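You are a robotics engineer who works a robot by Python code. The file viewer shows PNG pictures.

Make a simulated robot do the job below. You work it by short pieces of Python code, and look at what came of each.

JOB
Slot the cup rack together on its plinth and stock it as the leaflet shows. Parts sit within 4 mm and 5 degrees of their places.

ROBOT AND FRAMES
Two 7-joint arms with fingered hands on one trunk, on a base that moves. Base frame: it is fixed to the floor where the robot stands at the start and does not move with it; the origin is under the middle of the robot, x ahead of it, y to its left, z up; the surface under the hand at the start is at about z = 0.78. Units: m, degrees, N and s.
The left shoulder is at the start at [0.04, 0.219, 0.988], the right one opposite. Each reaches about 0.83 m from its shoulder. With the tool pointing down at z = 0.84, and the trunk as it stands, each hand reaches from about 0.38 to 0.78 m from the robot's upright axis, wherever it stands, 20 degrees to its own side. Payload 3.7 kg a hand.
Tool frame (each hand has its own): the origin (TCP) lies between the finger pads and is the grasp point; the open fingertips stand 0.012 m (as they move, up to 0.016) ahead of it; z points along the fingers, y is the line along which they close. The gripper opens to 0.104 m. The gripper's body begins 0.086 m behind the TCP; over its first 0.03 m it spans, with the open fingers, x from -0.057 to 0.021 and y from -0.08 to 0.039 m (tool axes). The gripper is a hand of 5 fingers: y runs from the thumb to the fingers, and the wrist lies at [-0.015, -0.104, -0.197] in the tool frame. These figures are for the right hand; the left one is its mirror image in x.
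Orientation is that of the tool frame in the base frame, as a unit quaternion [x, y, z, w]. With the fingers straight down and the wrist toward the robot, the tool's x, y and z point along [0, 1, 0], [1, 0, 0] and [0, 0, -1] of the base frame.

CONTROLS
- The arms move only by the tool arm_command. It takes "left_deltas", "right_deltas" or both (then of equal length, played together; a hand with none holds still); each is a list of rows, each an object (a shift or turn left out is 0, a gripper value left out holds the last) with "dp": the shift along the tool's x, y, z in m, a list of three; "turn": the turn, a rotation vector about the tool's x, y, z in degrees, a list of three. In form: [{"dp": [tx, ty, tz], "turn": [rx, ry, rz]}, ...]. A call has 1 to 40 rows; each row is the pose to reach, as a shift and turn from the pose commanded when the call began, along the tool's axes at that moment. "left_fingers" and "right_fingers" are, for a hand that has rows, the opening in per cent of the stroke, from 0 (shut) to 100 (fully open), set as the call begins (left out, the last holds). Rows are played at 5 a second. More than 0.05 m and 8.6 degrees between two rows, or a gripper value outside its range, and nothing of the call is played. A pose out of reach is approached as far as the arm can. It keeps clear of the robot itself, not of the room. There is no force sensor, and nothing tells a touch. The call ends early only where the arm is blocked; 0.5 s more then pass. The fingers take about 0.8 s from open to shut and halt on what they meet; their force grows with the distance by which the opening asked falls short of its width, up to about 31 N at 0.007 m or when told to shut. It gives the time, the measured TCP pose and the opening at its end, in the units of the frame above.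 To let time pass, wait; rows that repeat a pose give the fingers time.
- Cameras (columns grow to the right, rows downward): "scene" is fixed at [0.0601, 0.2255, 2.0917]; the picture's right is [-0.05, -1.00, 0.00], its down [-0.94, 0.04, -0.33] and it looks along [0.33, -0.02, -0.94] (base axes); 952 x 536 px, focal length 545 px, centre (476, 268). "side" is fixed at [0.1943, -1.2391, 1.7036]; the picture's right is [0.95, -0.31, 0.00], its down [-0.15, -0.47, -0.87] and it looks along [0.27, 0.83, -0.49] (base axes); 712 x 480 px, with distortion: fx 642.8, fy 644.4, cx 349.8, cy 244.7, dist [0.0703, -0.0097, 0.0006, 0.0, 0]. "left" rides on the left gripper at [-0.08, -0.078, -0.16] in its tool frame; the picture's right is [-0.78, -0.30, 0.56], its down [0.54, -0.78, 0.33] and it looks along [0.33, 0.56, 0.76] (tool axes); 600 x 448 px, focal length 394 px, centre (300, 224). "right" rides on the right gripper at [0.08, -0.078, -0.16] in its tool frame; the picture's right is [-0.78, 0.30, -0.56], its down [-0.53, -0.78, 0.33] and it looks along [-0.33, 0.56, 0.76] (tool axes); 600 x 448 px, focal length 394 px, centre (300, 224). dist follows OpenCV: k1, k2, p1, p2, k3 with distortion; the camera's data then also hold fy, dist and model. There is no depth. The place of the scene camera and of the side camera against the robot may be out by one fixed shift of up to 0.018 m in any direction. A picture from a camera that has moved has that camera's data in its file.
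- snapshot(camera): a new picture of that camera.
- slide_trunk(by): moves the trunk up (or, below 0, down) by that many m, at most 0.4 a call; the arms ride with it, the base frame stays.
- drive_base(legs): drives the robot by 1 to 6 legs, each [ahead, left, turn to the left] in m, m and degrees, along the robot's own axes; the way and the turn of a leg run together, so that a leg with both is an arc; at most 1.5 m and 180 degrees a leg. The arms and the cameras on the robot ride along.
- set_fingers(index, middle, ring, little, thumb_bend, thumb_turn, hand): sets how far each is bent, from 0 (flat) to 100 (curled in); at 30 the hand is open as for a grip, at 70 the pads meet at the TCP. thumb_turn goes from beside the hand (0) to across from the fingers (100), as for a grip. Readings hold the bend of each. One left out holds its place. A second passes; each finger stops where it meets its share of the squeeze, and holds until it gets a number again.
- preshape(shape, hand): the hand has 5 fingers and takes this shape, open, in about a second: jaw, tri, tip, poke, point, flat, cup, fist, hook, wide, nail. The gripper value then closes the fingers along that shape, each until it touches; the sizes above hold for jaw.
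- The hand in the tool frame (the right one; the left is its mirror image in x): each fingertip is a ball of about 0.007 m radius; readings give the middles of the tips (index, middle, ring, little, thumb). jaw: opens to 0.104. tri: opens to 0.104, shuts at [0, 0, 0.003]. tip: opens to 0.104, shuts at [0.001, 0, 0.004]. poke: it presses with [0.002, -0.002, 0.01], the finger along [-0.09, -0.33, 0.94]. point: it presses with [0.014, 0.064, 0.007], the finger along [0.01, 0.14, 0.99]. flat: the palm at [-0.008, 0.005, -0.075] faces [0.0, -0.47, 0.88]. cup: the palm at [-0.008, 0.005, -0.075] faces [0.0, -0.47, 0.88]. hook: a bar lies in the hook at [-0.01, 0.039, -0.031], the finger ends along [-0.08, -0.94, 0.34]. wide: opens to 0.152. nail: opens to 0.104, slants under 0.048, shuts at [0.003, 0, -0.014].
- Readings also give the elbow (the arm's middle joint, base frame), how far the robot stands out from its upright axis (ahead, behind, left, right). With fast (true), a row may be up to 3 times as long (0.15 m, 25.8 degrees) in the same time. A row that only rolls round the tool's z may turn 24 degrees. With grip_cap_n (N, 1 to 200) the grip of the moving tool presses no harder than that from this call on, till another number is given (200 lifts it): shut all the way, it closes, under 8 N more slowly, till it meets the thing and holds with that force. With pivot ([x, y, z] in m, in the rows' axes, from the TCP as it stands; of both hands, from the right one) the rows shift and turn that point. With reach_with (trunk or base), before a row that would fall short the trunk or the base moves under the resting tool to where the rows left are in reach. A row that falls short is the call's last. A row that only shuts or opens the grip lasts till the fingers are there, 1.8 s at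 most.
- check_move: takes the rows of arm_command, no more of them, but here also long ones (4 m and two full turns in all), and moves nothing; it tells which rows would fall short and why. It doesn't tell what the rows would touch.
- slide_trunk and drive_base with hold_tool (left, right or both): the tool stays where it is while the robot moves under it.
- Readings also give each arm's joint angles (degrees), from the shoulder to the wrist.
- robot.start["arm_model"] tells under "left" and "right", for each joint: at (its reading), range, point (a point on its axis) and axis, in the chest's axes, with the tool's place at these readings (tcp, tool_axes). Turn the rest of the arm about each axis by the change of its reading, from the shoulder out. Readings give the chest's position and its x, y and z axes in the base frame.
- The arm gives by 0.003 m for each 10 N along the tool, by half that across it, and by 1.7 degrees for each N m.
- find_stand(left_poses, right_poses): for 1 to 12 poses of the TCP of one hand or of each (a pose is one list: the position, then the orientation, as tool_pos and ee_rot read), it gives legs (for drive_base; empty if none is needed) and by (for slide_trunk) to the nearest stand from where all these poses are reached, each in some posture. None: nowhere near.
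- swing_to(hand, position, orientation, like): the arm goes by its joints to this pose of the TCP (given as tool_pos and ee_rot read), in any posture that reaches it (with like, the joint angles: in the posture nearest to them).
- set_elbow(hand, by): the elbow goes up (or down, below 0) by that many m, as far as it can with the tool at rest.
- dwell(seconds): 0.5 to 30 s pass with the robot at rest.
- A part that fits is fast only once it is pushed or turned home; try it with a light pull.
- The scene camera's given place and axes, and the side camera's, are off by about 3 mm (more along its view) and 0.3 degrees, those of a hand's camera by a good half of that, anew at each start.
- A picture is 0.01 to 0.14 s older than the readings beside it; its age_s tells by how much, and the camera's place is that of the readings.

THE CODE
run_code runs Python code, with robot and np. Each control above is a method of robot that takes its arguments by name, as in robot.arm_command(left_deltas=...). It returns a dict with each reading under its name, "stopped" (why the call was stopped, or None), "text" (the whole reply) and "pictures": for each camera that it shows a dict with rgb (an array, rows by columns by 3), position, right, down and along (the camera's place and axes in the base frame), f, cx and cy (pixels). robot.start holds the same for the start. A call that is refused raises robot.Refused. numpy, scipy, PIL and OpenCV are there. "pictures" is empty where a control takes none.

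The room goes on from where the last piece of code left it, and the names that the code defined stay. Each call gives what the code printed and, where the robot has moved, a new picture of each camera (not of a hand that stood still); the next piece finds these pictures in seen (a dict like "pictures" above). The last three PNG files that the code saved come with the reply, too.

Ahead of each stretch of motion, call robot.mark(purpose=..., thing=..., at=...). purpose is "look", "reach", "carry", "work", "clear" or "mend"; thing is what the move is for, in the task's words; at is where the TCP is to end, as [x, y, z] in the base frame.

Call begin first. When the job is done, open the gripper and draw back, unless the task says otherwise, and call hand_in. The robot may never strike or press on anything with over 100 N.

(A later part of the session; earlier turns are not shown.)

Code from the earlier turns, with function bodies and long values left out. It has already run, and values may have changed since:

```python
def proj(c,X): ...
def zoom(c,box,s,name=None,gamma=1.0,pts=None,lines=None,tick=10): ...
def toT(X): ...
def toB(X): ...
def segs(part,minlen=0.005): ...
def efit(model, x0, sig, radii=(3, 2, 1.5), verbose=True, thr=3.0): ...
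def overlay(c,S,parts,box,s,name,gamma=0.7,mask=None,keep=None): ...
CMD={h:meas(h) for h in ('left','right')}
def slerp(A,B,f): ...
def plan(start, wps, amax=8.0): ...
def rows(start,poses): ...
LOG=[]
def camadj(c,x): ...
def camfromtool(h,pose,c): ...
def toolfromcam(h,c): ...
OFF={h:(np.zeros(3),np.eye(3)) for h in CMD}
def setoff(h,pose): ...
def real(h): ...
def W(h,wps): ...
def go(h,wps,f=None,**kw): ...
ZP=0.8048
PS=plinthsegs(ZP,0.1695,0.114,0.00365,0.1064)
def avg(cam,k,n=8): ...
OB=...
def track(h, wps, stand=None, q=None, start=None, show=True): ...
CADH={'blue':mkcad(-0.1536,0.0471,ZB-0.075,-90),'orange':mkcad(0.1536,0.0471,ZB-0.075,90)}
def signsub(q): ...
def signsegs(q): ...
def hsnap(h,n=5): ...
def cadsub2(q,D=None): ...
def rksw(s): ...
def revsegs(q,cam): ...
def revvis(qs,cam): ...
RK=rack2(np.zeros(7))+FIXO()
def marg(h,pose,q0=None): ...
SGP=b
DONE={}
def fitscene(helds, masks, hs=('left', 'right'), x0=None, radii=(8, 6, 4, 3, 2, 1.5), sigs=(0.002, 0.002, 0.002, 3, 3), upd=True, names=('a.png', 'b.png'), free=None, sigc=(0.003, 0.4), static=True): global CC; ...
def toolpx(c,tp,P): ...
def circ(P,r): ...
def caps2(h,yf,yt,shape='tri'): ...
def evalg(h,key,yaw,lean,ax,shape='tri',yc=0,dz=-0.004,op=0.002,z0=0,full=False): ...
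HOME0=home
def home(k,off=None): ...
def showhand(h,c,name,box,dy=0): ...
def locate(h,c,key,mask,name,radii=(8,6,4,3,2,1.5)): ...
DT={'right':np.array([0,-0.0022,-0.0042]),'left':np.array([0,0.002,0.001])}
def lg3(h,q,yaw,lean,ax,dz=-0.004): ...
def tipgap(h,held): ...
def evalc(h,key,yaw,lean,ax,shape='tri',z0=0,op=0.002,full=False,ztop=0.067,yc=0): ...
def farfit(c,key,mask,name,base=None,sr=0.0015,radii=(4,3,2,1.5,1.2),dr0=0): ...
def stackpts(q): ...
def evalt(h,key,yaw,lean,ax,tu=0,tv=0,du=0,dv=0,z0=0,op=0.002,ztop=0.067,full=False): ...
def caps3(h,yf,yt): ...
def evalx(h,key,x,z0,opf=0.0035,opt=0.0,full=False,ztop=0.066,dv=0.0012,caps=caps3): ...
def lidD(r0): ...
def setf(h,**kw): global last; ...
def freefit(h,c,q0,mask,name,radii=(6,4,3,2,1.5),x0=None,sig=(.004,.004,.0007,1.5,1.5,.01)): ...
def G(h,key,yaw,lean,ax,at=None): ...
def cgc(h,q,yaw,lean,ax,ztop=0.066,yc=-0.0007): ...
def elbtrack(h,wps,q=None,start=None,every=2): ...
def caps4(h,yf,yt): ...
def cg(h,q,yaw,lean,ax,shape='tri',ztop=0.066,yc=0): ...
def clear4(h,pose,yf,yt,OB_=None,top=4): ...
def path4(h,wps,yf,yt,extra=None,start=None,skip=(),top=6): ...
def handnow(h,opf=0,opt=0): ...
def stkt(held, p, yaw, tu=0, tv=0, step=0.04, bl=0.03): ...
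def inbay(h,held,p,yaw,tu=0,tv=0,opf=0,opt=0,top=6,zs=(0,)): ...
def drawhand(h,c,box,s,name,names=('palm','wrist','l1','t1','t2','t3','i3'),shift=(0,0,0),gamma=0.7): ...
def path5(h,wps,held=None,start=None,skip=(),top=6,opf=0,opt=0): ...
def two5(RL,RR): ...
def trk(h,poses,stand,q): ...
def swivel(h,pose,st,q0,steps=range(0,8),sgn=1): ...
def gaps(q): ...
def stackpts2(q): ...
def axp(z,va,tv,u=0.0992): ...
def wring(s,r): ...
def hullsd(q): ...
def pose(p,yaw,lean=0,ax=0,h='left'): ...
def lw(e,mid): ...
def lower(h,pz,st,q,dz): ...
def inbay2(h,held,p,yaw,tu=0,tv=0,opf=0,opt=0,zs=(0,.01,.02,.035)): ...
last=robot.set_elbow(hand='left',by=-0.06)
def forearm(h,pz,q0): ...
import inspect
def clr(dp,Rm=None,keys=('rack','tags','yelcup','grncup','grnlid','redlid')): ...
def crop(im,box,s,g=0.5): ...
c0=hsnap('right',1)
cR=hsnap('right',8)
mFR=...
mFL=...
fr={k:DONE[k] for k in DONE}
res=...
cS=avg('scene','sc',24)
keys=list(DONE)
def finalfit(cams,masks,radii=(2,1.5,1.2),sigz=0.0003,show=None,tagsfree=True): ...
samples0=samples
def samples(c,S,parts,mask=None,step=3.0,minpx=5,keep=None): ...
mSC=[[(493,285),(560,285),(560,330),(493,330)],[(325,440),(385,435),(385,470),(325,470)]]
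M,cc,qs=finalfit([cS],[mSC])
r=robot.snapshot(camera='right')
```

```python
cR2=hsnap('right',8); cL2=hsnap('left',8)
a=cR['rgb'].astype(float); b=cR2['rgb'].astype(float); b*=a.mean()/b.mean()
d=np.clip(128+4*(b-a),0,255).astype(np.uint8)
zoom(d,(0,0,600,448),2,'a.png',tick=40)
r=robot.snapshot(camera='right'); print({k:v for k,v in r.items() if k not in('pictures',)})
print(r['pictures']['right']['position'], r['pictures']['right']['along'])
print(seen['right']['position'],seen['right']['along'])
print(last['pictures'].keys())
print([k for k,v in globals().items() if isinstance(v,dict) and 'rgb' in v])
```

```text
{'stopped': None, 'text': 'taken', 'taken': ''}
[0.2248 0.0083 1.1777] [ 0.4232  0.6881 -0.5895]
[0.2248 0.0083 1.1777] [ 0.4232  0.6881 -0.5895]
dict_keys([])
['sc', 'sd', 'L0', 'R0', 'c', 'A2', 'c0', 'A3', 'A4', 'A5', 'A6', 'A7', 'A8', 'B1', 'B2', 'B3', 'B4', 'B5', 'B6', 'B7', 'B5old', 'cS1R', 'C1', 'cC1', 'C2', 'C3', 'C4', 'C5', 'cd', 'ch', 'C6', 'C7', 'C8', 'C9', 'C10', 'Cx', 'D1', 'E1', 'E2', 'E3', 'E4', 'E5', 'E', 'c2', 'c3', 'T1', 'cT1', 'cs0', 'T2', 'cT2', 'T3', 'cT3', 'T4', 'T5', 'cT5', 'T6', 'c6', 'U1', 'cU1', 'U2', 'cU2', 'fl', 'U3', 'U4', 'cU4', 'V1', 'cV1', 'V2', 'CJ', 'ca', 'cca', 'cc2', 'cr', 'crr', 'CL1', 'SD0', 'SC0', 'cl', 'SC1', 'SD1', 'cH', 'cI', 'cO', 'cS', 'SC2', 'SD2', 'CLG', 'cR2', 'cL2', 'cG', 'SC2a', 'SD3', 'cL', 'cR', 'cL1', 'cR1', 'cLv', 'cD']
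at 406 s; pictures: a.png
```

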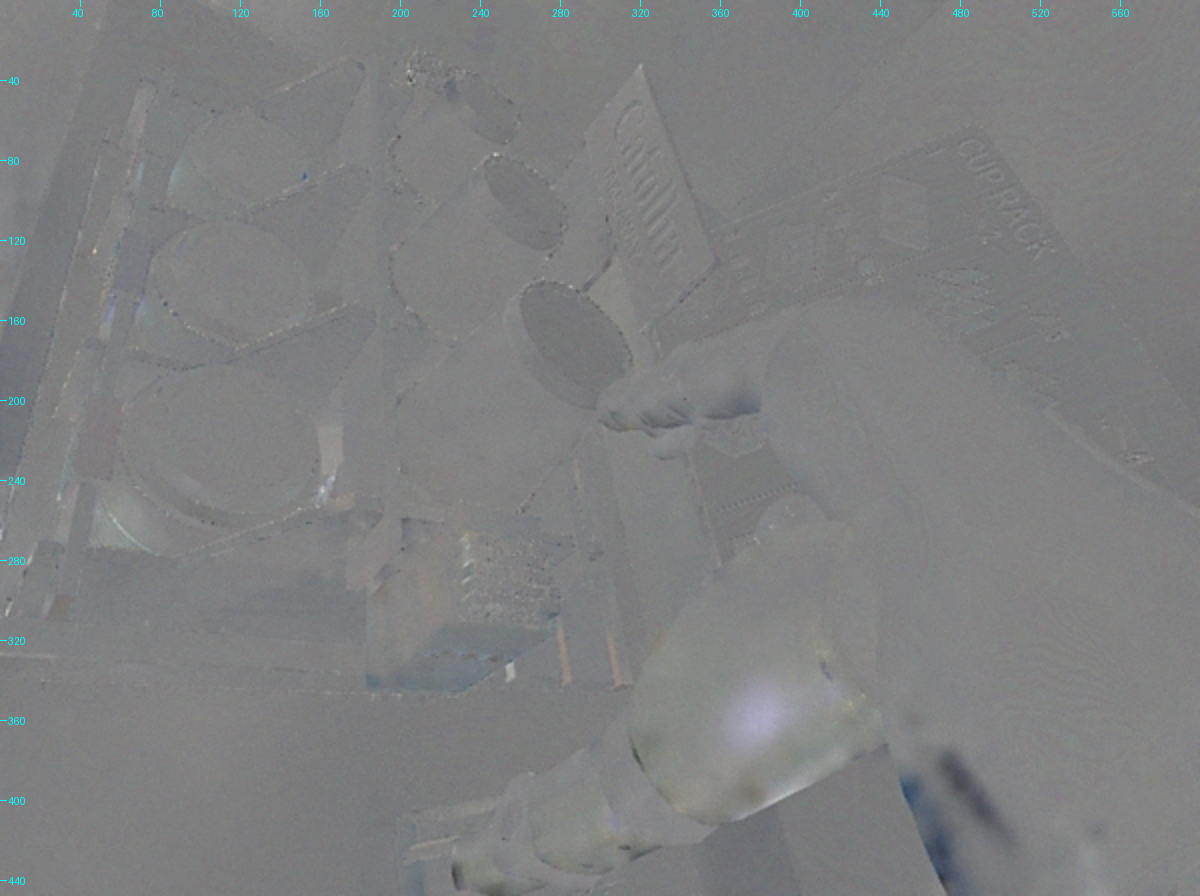

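```python
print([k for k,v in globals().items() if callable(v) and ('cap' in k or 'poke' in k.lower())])
print(np.round(RK[2]['poly'],4).tolist(), RK[2]['p'], RK[2]['t'])
DONE['grnlid']=dict(DONE['grnlid'],p=np.array([0.0964,-0.0464,ZP]),R=np.eye(3)); DONE['yelcup']=dict(DONE['yelcup'],p=np.array([-0.003,0.0471,ZP]),R=np.eye(3))
OB['grnlid']=hullsd(DONE['grnlid'])
tipT=np.array([0.014,0.063,0.0])
for yaw in (0,15,30,45,60):
    row=[]
    for ax in (0,15,30):
        for lean in (0,):
            Rm=pose([0,0,0],yaw,lean,ax,'right')[1]
            o=[]
            for tp in ([0.058,-0.064,0.889],[0.058,-0.064,0.96],[0.07,-0.06,1.02]):
                o.append(marg('right',(np.array(tp)-Rm@tipT,Rm)))
            row.append((ax,[m[0] if m else None for m in o]))
    print(yaw,row)
a=cS['rgb'].astype(float); cS2=avg('scene','sc',6); b=cS2['rgb'].astype(float); b*=a.mean()/b.mean()
zoom(np.clip(128+4*(b-a),0,255).astype(np.uint8),(0,0,952,536),1,'a.png',tick=100)
```

```text
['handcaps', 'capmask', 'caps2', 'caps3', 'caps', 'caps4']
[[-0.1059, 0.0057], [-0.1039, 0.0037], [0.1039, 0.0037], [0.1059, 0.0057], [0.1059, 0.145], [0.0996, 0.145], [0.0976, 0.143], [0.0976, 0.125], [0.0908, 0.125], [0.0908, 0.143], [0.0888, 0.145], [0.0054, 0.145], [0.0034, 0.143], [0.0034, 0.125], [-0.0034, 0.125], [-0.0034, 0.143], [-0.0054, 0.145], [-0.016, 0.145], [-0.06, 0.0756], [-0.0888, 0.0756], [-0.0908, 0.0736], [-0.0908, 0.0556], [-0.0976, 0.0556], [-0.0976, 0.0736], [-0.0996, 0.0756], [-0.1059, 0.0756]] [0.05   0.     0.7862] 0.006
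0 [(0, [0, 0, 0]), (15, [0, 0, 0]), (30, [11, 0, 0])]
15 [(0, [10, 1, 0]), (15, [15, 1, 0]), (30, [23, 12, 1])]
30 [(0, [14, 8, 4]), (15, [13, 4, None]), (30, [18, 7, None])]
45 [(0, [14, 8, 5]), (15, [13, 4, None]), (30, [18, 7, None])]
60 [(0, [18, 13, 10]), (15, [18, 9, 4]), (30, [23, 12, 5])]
at 411 s; pictures: a.png
```

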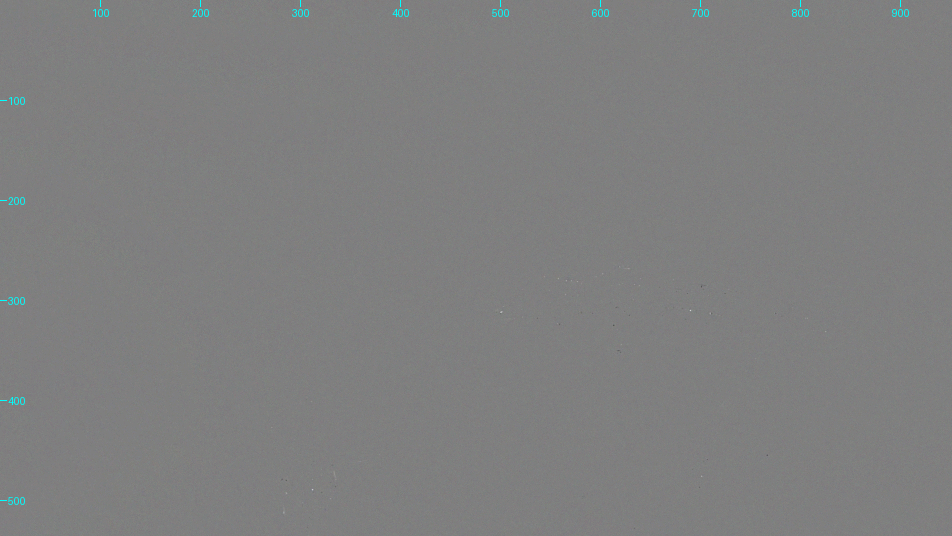

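```python
def pointhand(tip=tipT):
    g=np.array([[x,y,z] for x in np.linspace(-0.058,0.028,8) for y in np.linspace(-0.052,0.041,8) for z in (-0.012,-0.04,-0.07,-0.1,-0.129)])
    f=np.linspace(tip,[0.012,0.047,-0.095],20); rf=np.r_[np.full(5,0.0072),np.full(6,0.008),np.full(9,0.01)]
    P0,r0,n0=handnow('right'); k=np.isin(n0,['wrist','cam','camarm'])
    return np.r_[g,f,P0[k]],np.r_[np.zeros(len(g)),rf,r0[k]],np.r_[['fist']*len(g),['index']*20,n0[k]]
def clrP(poses,skip=(),top=6,tip=None):
    P,r,nm=pointhand(tipT if tip is None else tip); best={}
    for i,(p,Rm) in enumerate(poses):
        X=P@Rm.T+p
        for k,f in OB.items():
            if k in skip: continue
            d=f(X)-r; j=d.argmin(); d=round(float(d[j])*1000,1)
            if k not in best or d<best[k][0]: best[k]=(d,k,str(nm[j]),i)
    print(len(poses),'rows',sorted(best.values())[:top])
R45=pose([0,0,0],42,0,0,'right')[1]
def tp(p,Rm=R45): return np.array(p)-Rm@tipT
pR=real('right')
wr=[(tp([0.11,-0.062,1.02]),slerp(pR[1],R45,0.7),0.04,0.05),(tp([0.056,-0.060,0.965]),R45,0.03,0.0)]
clrP(plan(pR,wr)); track('right',wr)
for z in (0.93,0.9,0.889): clrP([(tp([0.0555,-0.0575,z]),R45)])
clrP([(tp([0.062,-0.0595,0.889]),R45)],skip=('grnlid',))
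RRr=plan(CMD['right'],W('right',wr+[(tp([0.056,-0.0575,0.889]),R45,0.02,0)]))
print(robot.check_move(right_deltas=rows(CMD['right'],RRr))['text'][:300])
c=camfromtool('right',wr[-1][:2],c0)
print(np.round(proj(c,toB(np.array([[-0.003,0.047,0.992],[-0.003,0.047,0.92],[0.0964,-0.046,0.886],[0,-0.047,0.886],[0,-0.115,0.805],[0.1,0.047,1.0]])))))
```

```text
7 rows [(47.4, 'grncup', 'fist', 6), (48.4, 'rack', 'index', 6), (70.0, 'orange', 'fist', 6), (71.8, 'grnlid', 'index', 6), (75.2, 'yellid', 'index', 6), (85.3, 'yelcup', 'index', 6)]
right q [ 66.  35. -83. 135.  37. -83.  66.] err 0.0 margin 1 elbow [ 0.47 -0.09  1.12] min u 0.471 min z 1.123
1 rows [(25.1, 'rack', 'fist', 0), (37.1, 'grnlid', 'index', 0), (41.0, 'grncup', 'fist', 0), (42.9, 'yellid', 'index', 0), (56.7, 'orange', 'fist', 0), (67.2, 'tags', 'index', 0)]
1 rows [(8.8, 'grnlid', 'index', 0), (11.3, 'rack', 'index', 0), (21.7, 'yellid', 'index', 0), (36.2, 'grncup', 'fist', 0), (44.2, 'tags', 'index', 0), (56.4, 'orange', 'fist', 0)]
1 rows [(1.6, 'grnlid', 'index', 0), (5.5, 'rack', 'index', 0), (16.4, 'yellid', 'index', 0), (34.2, 'tags', 'fist', 0), (36.2, 'grncup', 'fist', 0), (56.4, 'orange', 'fist', 0)]
1 rows [(8.1, 'rack', 'fist', 0), (22.3, 'yellid', 'index', 0), (33.2, 'tags', 'index', 0), (40.3, 'grncup', 'fist', 0), (56.3, 'orange', 'fist', 0), (79.4, 'yelcup', 'index', 0)]
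every row is in reach
right fingertips at the last pose, as now bent (base frame): [[0.224, 0.267, 0.888], [0.239, 0.26, 0.888], [0.219, 0.196, 0.947], [0.228, 0.19, 0.954], [0.17, 0.165, 0.89]]
[[407.  71.]
 [342. 125.]
 [280. 278.]
 [231. 160.]
 [117. 215.]
 [481. 200.]]
at 414 s; pictures: scene, side
```

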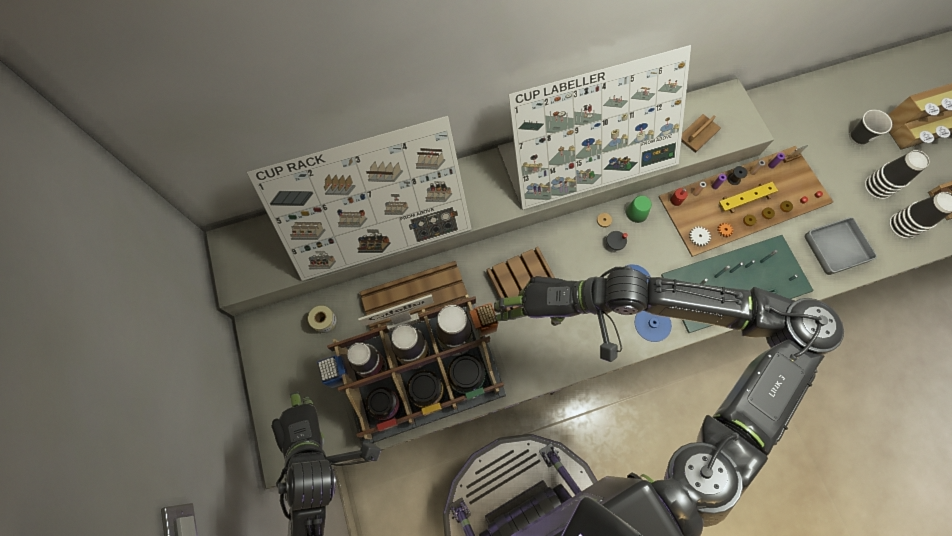

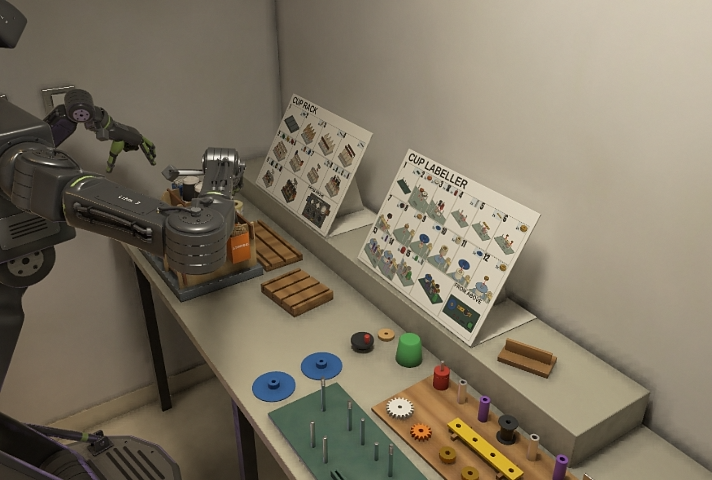

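```python
R45=pose([0,0,0],47,0,0,'right')[1]
wr=[(tp([0.105,-0.05,0.995],slerp(pR[1],R45,0.45)),slerp(pR[1],R45,0.45),0.04,0.05),(tp([0.056,-0.060,0.945],R45),R45,0.025,0.0)]
clrP(plan(pR,wr)); track('right',wr); clrP([(tp([0.056,-0.0575,0.889],R45),R45)]); clrP([(tp([0.062,-0.0595,0.889],R45),R45)],skip=('grnlid',))
t=robot.check_move(right_deltas=rows(CMD['right'],plan(CMD['right'],W('right',wr))))['text']; print(t[:100])
assert 'every row is in reach' in t
robot.mark(purpose='mend',thing='green lid stack',at=[float(x) for x in toB(wr[-1][0])])
last=robot.preshape(shape='point',hand='right'); print(last['right_fingertips'],last['right_bend'])
go('right',wr)
print(last['right_fingertips'])
cF=hsnap('right',8); zoom(cF,(0,0,600,448),2,'a.png',gamma=0.6,tick=20)
```

```text
7 rows [(32.2, 'rack', 'fist', 6), (38.8, 'grncup', 'fist', 5), (51.7, 'orange', 'fist', 4), (51.9, 'grnlid', 'index', 6), (56.6, 'yellid', 'index', 6), (79.3, 'tags', 'index', 6)]
right q [ 62.  38. -82. 133.  36. -77.  57.] err 0.0 margin 6 elbow [ 0.49 -0.1   1.11] min u 0.486 min z 1.109
1 rows [(1.2, 'grnlid', 'index', 0), (5.6, 'rack', 'index', 0), (16.8, 'yellid', 'index', 0), (29.9, 'grncup', 'fist', 0), (34.2, 'tags', 'fist', 0), (52.0, 'orange', 'fist', 0)]
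1 rows [(4.1, 'rack', 'fist', 0), (22.3, 'yellid', 'index', 0), (33.2, 'tags', 'index', 0), (33.8, 'grncup', 'fist', 0), (51.6, 'orange', 'fist', 0), (79.4, 'yelcup', 'index', 0)]
every row is in reach
right fingertips at the last pose, as now bent (base frame): [[0.222, 0.267, 0
[[0.014, 0.0642, -0.0005], [-0.01, -0.0068, -0.0555], [-0.0247, -0.0099, -0.0591], [-0.0364, -0.0098, -0.0592], [0.0188, 0.0333, -0.0274]] [28.0, 98.0, 97.0, 95.0, 99.0, 59.0]
rows 7
t 420.8 stopped None
right p [ 0.1109 -0.0904  0.9492] err mm [-0.6  2.1  0.9] deg [-0.13 -0.09  0.03] w 0.096 bend [29.0, 100.0, 100.0, 100.0, 99.0, 87.0] q [ 62.  37. -82. 134.  36. -77.  57.] elb [ 0.49 -0.11  1.11]
[[0.0144, 0.0629, 0.0004], [-0.0102, -0.0066, -0.0581], [-0.0246, -0.0095, -0.063], [-0.0372, -0.0105, -0.0658], [0.0183, 0.0302, -0.0269]]
at 426 s; pictures: scene, right, side, a.png
```

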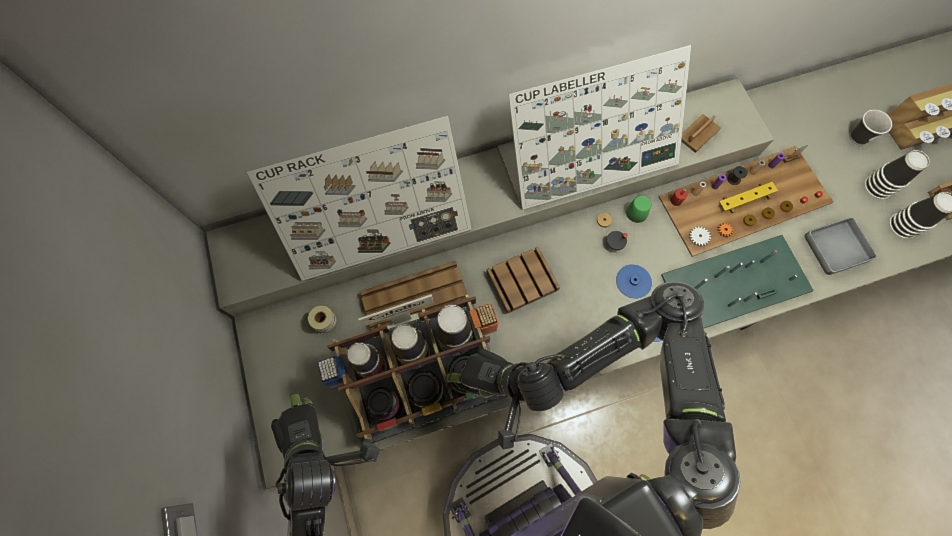

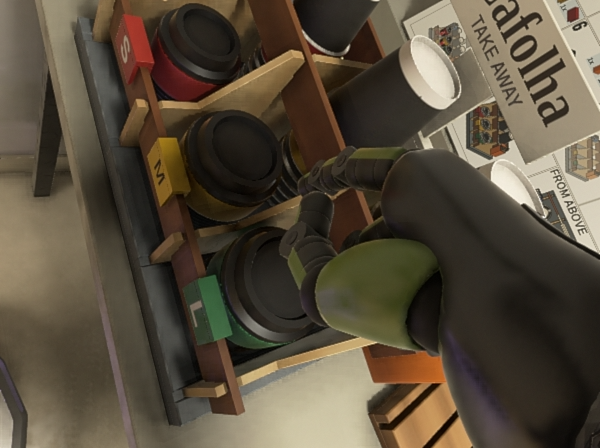

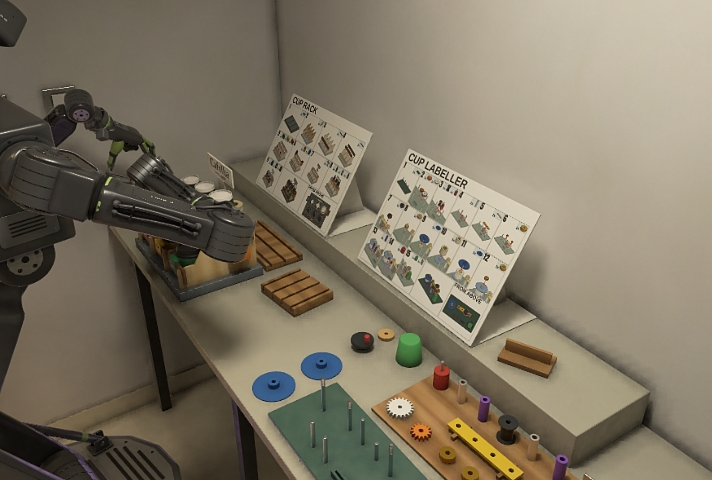

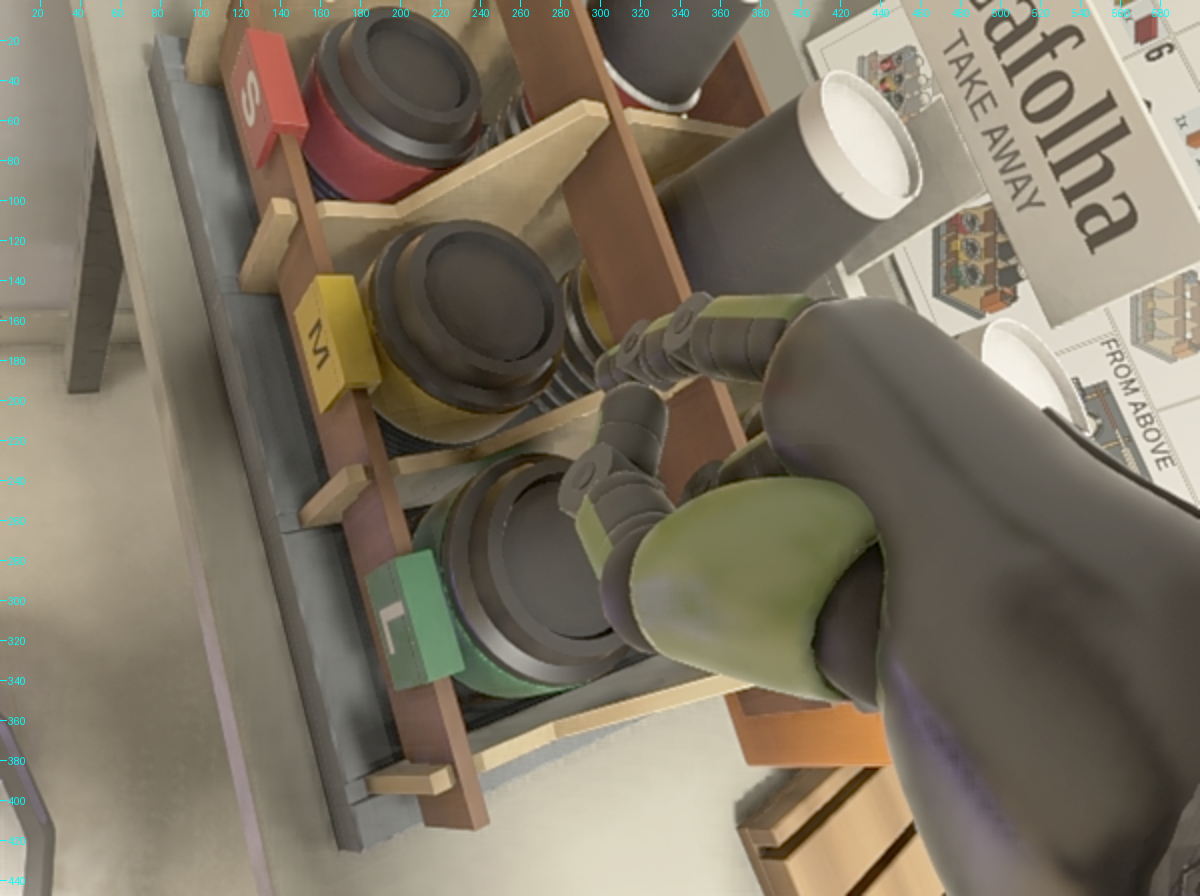

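```python
mPT=[[(600,255),(470,160),(440,142),(345,140),(312,157),(293,180),(297,215),(275,232),(277,258),(295,290),(300,320),(340,340),(440,362),(455,448),(600,448)]]
M,ccF,qsF=finalfit([cF],[mPT],radii=(6,4,3,2,1.5))
overlay(*M[0][:3],(60,0,600,448),2,'a.png',keep=M[0][4],mask=M[0][3],gamma=0.55)
M,cc3,qs3=finalfit([cF,cR2,cL2],[mPT,mFR,mFL],radii=(6,4,3,2,1.5),sigz=0.0006)
```

```text
n,med [(2777, 0.32)]
redcup off mm [-2.3  0.4  0. ] sd [0.3 0.4 0.3]
grncup off mm [-0.3 -0.3  0. ] sd [0.2 0.8 0.3]
yelcup off mm [-3.4 -0.1 -0.5] sd [0.2 0.4 0.2]
grnlid off mm [-3.4 -0.   0.5] sd [0.1 0.1 0.3]
redlid off mm [0.8 0.4 0.5] sd [0.2 0.2 0.2]
yellid off mm [-0.7 -0.9  0.6] sd [0.1 0.1 0.2]
tags [[-0.0003, -0.0942, 0.8382], [0.1006, -0.0942, 0.838], [-0.1014, -0.0942, 0.838]] sway -0.24 cam [-0.0014  0.0008 -0.0001  0.3551 -0.0925 -0.077 ]
n,med [(2750, 0.33), (2586, 0.3), (1418, 0.18)]
redcup off mm [-2.2 -0.2  0.1] sd [0.1 0.1 0.1]
grncup off mm [ 0.3 -1.5  0.3] sd [0.1 0.1 0.1]
yelcup off mm [-3.4  0.4 -0.8] sd [0.1 0.2 0.1]
grnlid off mm [-3.2  0.4  1. ] sd [0.1 0.1 0.1]
redlid off mm [1.6 0.1 1.3] sd [0.1 0.1 0.1]
yellid off mm [-0.6 -0.6  0.8] sd [0.1 0.1 0.1]
tags [[-0.0, -0.0942, 0.8386], [0.1006, -0.0942, 0.8386], [-0.1011, -0.0942, 0.8383]] sway -0.04 cam [-0.0011  0.0015  0.0001  0.2518 -0.0707 -0.0289 -0.0025  0.0001  0.0006  0.2394 -0.0277  0.179   0.0038 -0.0029  0.0007  0.0692  0.0818  0.1021]
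at 426 s; pictures: a.png
```

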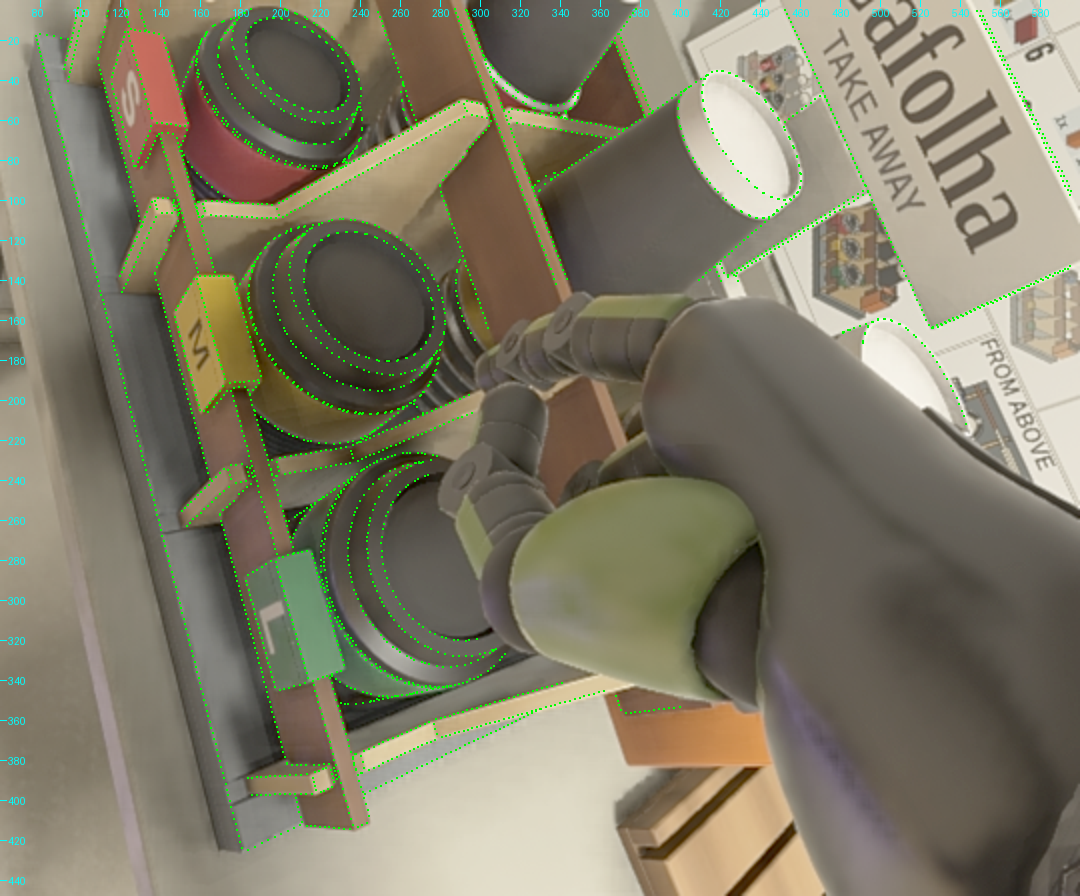

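```python
for k,q in zip(keys,qs3): DONE[k]=dict(q,p=np.r_[q['p'][:2],ZP])
setoff('right',toolfromcam('right',cc3[0])); print(np.round(OFF['right'][0]*1000,1))
def tipnow(i=0):
    p,Rm=real('right'); return p+Rm@(np.array(last['right_fingertips'][i])+DT['right'])
t0=tipnow(); print('tip',np.round(t0,4),np.round(proj(cc3[0],toB(t0[None])),1), 'raw',np.round(proj(cc3[0],toB((t0-real('right')[1]@DT['right'])[None])),1))
zoom(cF,(280,155,340,215),12,'a.png',gamma=0.55,pts=proj(cc3[0],toB(np.array([t0,t0-real('right')[1]@DT['right']]))))
print(np.round(CMD['right'][0]+OFF['right'][0]-real('right')[0],4))
```

```text
off right [-0.7  1.9 -2.7] [ 0.06 -0.26 -0.1 ]
[-0.7  1.9 -2.7]
tip [ 0.0566 -0.0597  0.9494] [[308.9 186.9]] raw [[305.7 187. ]]
[0. 0. 0.]
at 426 s; pictures: a.png
```

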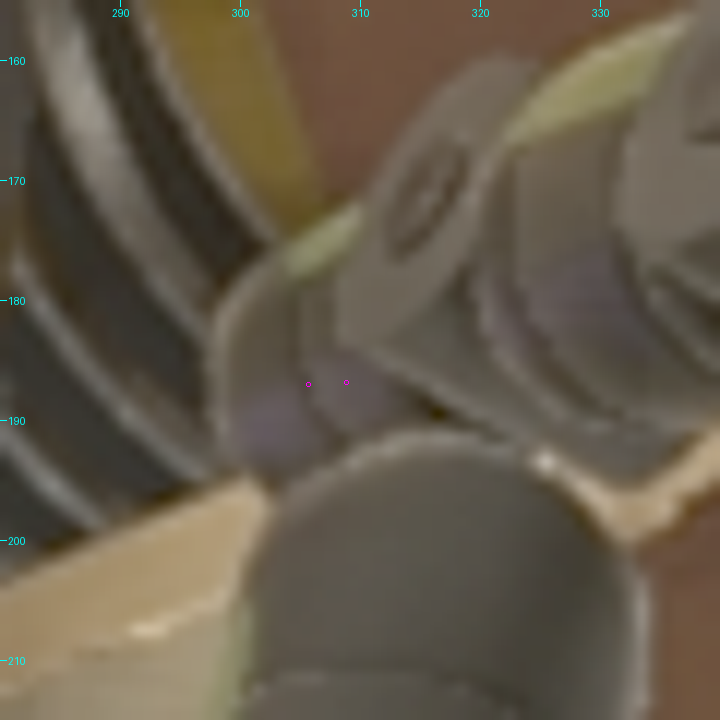

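```python
tipT2=np.array(last['right_fingertips'][0])+DT['right']; Rn=real('right')[1]
def tq(p): return np.array(p)-Rn@tipT2
C=DONE['grnlid']['p']; nrm=np.array([np.cos(np.radians(15)),np.sin(np.radians(15)),0])
a=np.r_[C[:2],0.887]-nrm*0.0432; dr=np.array([0.97,-0.24,0]); b=a+dr*0.005
print(np.round(a,4),np.round(b,4))
wr=[(tq(a+[0,0,0.012]),Rn,0.02,0.005),(tq(a),Rn,0.006,0.0),(tq(b),Rn,0.0025,0.0)]
clrP(plan(real('right'),wr),tip=tipT2)
robot.mark(purpose='mend',thing='green lid stack',at=[float(x) for x in toB(wr[-1][0])])
go('right',wr)
cG1=hsnap('right',6)
M,ccG,qsG=finalfit([cG1],[mPT],radii=(6,4,3,2,1.5))
overlay(*M[0][:3],(60,0,600,448),2,'a.png',keep=M[0][4],mask=M[0][3],gamma=0.55)
setoff('right',toolfromcam('right',ccG[0])); t0=tipnow(); print('tip',np.round(t0,4),'rel',np.round((t0-qsG[keys.index('grnlid')]['p'])*1000,1))
```

```text
[ 0.0551 -0.0579  0.887 ] [ 0.0599 -0.0591  0.887 ]
8 rows [(-2.6, 'grnlid', 'index', 7), (3.9, 'rack', 'fist', 7), (15.5, 'yellid', 'index', 5), (27.9, 'grncup', 'fist', 3), (28.2, 'tags', 'fist', 6), (50.9, 'orange', 'fist', 7)]
rows 8
t 429.6 stopped None
right p [ 0.1147 -0.0908  0.8862] err mm [-0.1  1.1  0.4] deg [-0.13 -0.09  0.03] w 0.0 bend [29.0, 100.0, 100.0, 100.0, 99.0, 87.0] q [ 54.  38. -86. 128.  26. -70.  56.] elb [ 0.5  -0.13  1.08]
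n,med [(2188, 0.33)]
redcup off mm [-2.2 -0.2  0. ] sd [4.  4.  0.3]
grncup off mm [ 0.9 -4.1  0.6] sd [0.2 0.9 0.2]
yelcup off mm [-4.   1.2 -0.8] sd [0.1 0.2 0.1]
grnlid off mm [ 0.9 -0.1 -0. ] sd [0.1 0.2 0.3]
redlid off mm [ 0.9 -0.2  0.1] sd [0.4 0.4 0.3]
yellid off mm [-0.7 -0.8  0.7] sd [0.1 0.1 0.2]
tags [[-0.0001, -0.0942, 0.8384], [0.1007, -0.0942, 0.8382], [-0.1016, -0.0942, 0.8376]] sway -0.15 cam [ 0.0006 -0.0004 -0.0009  0.0936  0.0951  0.0768]
off right [-0.5  1.7 -3.4] [ 0.16 -0.17 -0.03]
tip [ 0.0601 -0.0594  0.8864] rel [-40.8 -12.1  81.7]
at 434 s; pictures: scene, right, side, a.png
```

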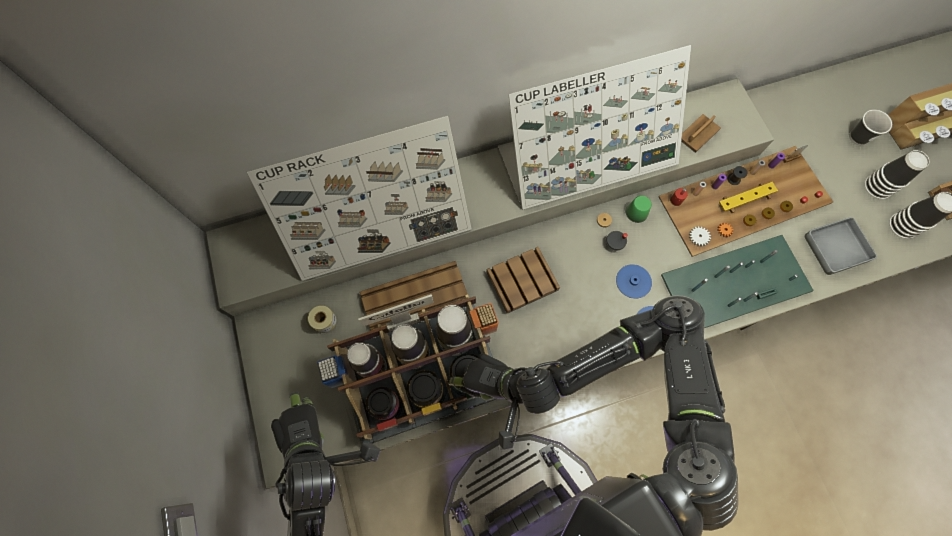

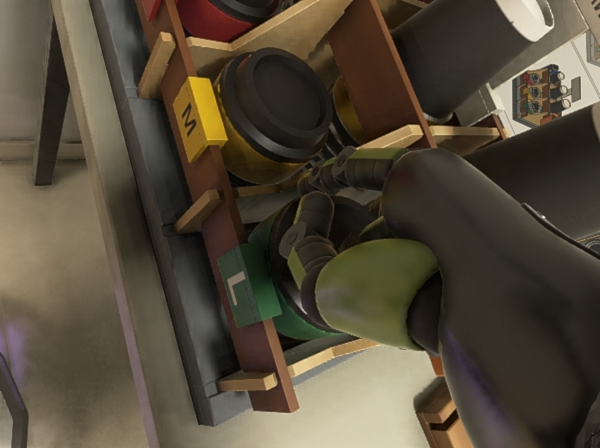

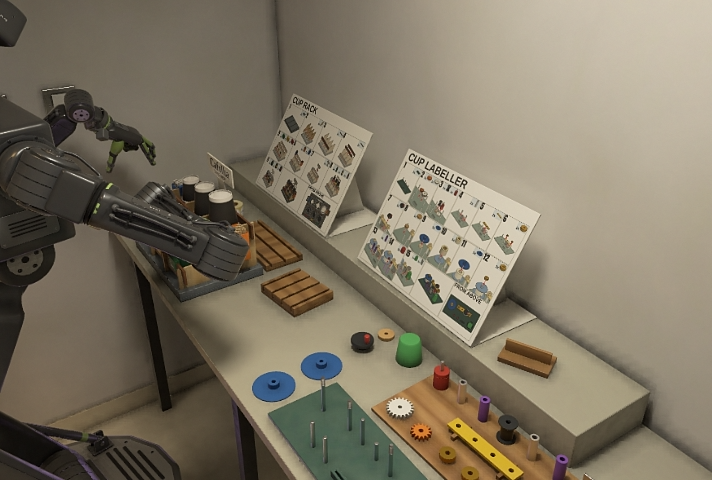

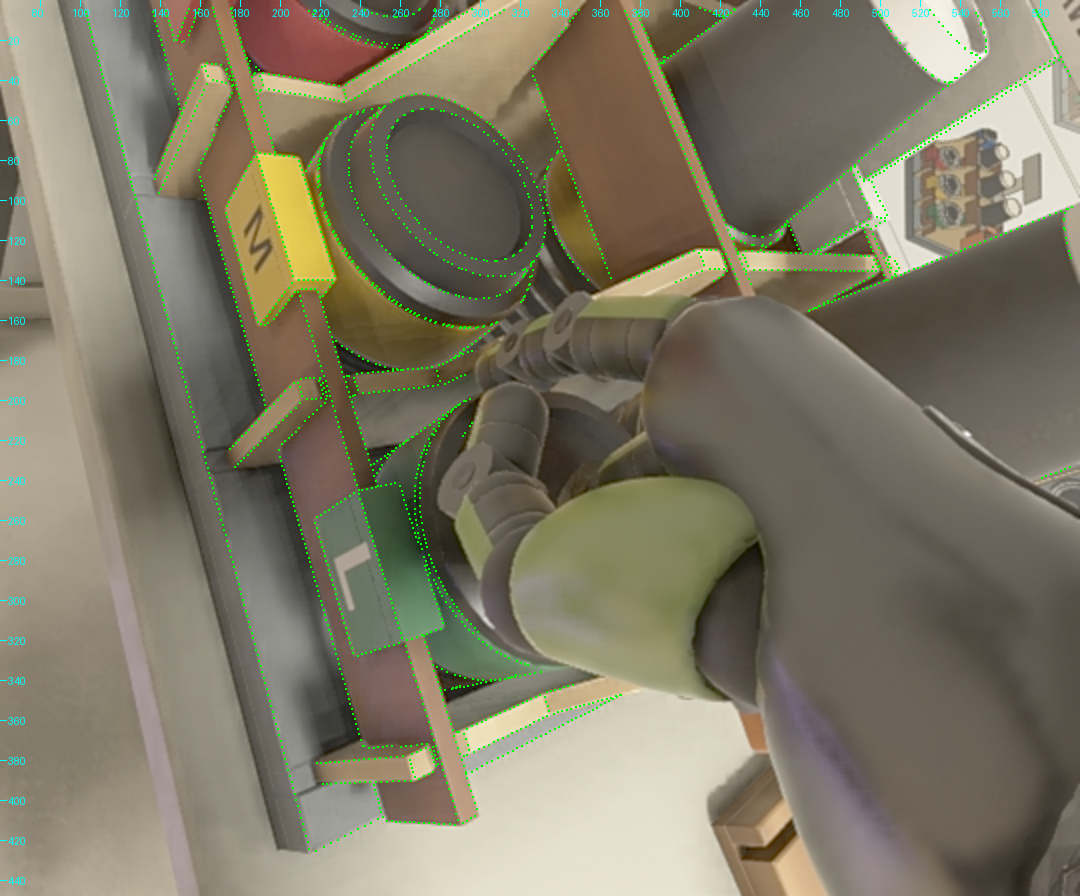

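```python
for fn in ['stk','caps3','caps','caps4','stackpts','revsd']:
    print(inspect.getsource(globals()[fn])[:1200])
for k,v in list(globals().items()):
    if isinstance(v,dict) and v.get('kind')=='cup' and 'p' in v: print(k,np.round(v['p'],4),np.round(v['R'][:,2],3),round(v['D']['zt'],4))
import re
for t in LOG:
    m=re.search(r'\bt: ([\d.]+)',t)
    tt=float(m.group(1)) if m else None
    if tt and 215<tt<292:
        o=[tt]
        for h in ('left','right'):
            g=lambda n:(re.search(h+'_'+n+r': (\[.*?\]|[\w.]+)',t) or [0,''])[1]
            try:
                p=toT(np.array(eval(g('tool_pos')))); o+=[h[0],np.round(p,3).tolist(),g('gripper_width'),g('shape')]
            except Exception as e: pass
        print(*o)
```

```text
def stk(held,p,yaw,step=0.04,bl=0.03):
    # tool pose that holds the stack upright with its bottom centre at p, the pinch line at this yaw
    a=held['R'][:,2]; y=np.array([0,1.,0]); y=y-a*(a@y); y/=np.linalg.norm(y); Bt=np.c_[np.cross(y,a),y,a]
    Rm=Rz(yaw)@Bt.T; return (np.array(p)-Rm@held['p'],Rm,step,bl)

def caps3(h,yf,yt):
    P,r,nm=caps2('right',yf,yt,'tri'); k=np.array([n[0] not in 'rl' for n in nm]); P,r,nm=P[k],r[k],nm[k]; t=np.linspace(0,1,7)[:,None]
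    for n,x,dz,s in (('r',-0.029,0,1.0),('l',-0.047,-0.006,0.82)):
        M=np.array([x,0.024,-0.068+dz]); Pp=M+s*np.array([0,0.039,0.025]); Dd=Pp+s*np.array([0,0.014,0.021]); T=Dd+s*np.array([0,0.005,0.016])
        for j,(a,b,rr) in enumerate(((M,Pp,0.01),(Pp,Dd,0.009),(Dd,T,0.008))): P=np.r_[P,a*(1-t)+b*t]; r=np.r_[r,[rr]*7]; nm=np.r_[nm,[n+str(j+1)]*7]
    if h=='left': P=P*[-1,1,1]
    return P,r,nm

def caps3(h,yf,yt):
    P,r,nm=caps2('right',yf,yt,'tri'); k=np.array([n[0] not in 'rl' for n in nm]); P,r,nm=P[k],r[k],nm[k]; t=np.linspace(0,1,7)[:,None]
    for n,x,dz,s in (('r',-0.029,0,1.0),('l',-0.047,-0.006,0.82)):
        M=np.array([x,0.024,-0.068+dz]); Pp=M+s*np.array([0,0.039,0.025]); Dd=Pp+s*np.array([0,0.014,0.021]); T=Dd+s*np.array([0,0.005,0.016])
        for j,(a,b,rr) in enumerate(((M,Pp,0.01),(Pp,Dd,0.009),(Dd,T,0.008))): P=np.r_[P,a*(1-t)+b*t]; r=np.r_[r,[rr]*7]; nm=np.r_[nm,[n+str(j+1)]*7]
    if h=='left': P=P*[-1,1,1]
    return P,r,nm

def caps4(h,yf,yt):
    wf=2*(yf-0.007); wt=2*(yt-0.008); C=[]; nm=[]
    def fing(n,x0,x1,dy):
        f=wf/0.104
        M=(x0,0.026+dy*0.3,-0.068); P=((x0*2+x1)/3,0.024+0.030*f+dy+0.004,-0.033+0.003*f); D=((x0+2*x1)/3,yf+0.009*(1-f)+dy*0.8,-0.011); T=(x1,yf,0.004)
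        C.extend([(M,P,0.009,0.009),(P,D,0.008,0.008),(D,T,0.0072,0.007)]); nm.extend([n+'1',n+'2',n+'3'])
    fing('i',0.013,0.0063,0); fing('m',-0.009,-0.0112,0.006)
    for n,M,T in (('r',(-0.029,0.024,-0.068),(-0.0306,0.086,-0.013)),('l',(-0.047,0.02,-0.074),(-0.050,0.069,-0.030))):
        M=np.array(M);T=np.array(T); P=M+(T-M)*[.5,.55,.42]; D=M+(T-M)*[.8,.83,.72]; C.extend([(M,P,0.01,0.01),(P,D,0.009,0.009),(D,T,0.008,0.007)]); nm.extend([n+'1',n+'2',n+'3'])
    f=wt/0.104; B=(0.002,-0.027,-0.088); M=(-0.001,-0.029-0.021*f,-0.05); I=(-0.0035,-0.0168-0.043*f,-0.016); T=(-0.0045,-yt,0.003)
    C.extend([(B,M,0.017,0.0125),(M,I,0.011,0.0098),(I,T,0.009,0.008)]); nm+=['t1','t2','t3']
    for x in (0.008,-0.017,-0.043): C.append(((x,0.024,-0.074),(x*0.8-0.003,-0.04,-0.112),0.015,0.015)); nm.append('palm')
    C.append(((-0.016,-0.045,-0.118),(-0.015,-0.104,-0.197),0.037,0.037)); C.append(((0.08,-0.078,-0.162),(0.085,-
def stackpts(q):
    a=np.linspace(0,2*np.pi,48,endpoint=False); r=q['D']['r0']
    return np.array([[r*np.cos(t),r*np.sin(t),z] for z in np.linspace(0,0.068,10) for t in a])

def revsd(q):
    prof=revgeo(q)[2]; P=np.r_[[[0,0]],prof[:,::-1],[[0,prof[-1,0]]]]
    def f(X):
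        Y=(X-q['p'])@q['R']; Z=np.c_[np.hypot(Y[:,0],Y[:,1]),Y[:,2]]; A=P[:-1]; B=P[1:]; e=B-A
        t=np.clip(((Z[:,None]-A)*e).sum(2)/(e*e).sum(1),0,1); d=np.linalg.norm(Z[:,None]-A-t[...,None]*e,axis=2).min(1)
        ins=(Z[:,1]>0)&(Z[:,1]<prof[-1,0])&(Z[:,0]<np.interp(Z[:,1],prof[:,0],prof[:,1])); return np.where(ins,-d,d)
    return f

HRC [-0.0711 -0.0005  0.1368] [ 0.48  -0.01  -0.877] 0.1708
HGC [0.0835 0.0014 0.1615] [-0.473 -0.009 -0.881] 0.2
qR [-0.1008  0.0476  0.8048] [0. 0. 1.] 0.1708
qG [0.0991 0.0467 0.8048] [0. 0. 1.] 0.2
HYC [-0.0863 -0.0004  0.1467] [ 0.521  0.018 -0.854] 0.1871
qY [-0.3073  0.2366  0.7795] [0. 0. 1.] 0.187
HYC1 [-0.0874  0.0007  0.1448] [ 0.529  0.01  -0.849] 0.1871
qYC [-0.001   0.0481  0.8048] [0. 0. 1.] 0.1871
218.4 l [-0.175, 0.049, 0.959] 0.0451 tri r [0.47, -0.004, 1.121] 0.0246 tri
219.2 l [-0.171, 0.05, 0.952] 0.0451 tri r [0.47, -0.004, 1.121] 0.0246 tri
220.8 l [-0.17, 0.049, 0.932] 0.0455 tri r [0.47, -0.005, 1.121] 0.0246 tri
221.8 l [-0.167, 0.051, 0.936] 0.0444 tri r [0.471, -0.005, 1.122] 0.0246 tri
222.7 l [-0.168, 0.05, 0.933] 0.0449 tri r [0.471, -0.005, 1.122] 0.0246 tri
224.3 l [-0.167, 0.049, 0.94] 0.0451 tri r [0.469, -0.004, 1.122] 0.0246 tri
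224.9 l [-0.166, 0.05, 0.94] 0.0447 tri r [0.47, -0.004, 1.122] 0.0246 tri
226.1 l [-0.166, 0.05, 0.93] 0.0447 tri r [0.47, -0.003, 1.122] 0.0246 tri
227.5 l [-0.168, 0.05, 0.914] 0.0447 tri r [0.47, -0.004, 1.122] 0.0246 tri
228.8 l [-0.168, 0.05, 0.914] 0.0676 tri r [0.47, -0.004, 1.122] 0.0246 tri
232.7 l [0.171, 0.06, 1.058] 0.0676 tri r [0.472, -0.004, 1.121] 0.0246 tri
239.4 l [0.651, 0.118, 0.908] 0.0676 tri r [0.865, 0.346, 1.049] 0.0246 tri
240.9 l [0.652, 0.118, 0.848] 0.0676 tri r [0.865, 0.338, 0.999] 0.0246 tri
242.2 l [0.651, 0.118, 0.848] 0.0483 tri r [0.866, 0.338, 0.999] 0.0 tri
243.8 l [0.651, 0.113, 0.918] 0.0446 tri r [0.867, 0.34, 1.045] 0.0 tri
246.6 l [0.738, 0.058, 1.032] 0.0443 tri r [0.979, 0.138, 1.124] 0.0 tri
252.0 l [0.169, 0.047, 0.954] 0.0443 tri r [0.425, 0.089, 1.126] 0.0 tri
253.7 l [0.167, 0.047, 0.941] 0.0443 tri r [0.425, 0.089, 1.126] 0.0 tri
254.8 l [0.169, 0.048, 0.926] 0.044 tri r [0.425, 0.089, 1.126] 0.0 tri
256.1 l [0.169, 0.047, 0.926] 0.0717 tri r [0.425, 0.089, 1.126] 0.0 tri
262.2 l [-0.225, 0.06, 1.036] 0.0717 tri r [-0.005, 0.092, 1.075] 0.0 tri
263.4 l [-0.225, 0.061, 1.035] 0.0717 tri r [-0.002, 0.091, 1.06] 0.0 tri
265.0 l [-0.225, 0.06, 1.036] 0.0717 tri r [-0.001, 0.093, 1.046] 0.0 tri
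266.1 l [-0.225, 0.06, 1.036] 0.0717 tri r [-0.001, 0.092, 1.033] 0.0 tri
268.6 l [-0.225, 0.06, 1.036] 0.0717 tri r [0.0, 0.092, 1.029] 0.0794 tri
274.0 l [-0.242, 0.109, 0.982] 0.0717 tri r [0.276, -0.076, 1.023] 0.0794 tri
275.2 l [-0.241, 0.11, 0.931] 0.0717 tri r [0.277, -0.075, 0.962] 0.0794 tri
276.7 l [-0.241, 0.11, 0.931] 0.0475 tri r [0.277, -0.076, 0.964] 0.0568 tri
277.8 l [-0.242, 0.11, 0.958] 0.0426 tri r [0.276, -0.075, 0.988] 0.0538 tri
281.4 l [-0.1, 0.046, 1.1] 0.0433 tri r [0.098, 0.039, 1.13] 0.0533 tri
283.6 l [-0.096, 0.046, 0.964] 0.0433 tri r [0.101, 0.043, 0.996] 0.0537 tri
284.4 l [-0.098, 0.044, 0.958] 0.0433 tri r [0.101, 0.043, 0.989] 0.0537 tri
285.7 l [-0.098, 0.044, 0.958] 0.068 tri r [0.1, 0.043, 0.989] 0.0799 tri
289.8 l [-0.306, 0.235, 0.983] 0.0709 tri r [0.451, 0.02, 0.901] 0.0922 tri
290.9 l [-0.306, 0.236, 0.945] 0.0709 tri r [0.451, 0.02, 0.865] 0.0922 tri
at 434 s; pictures: none, as the robot has not moved
```

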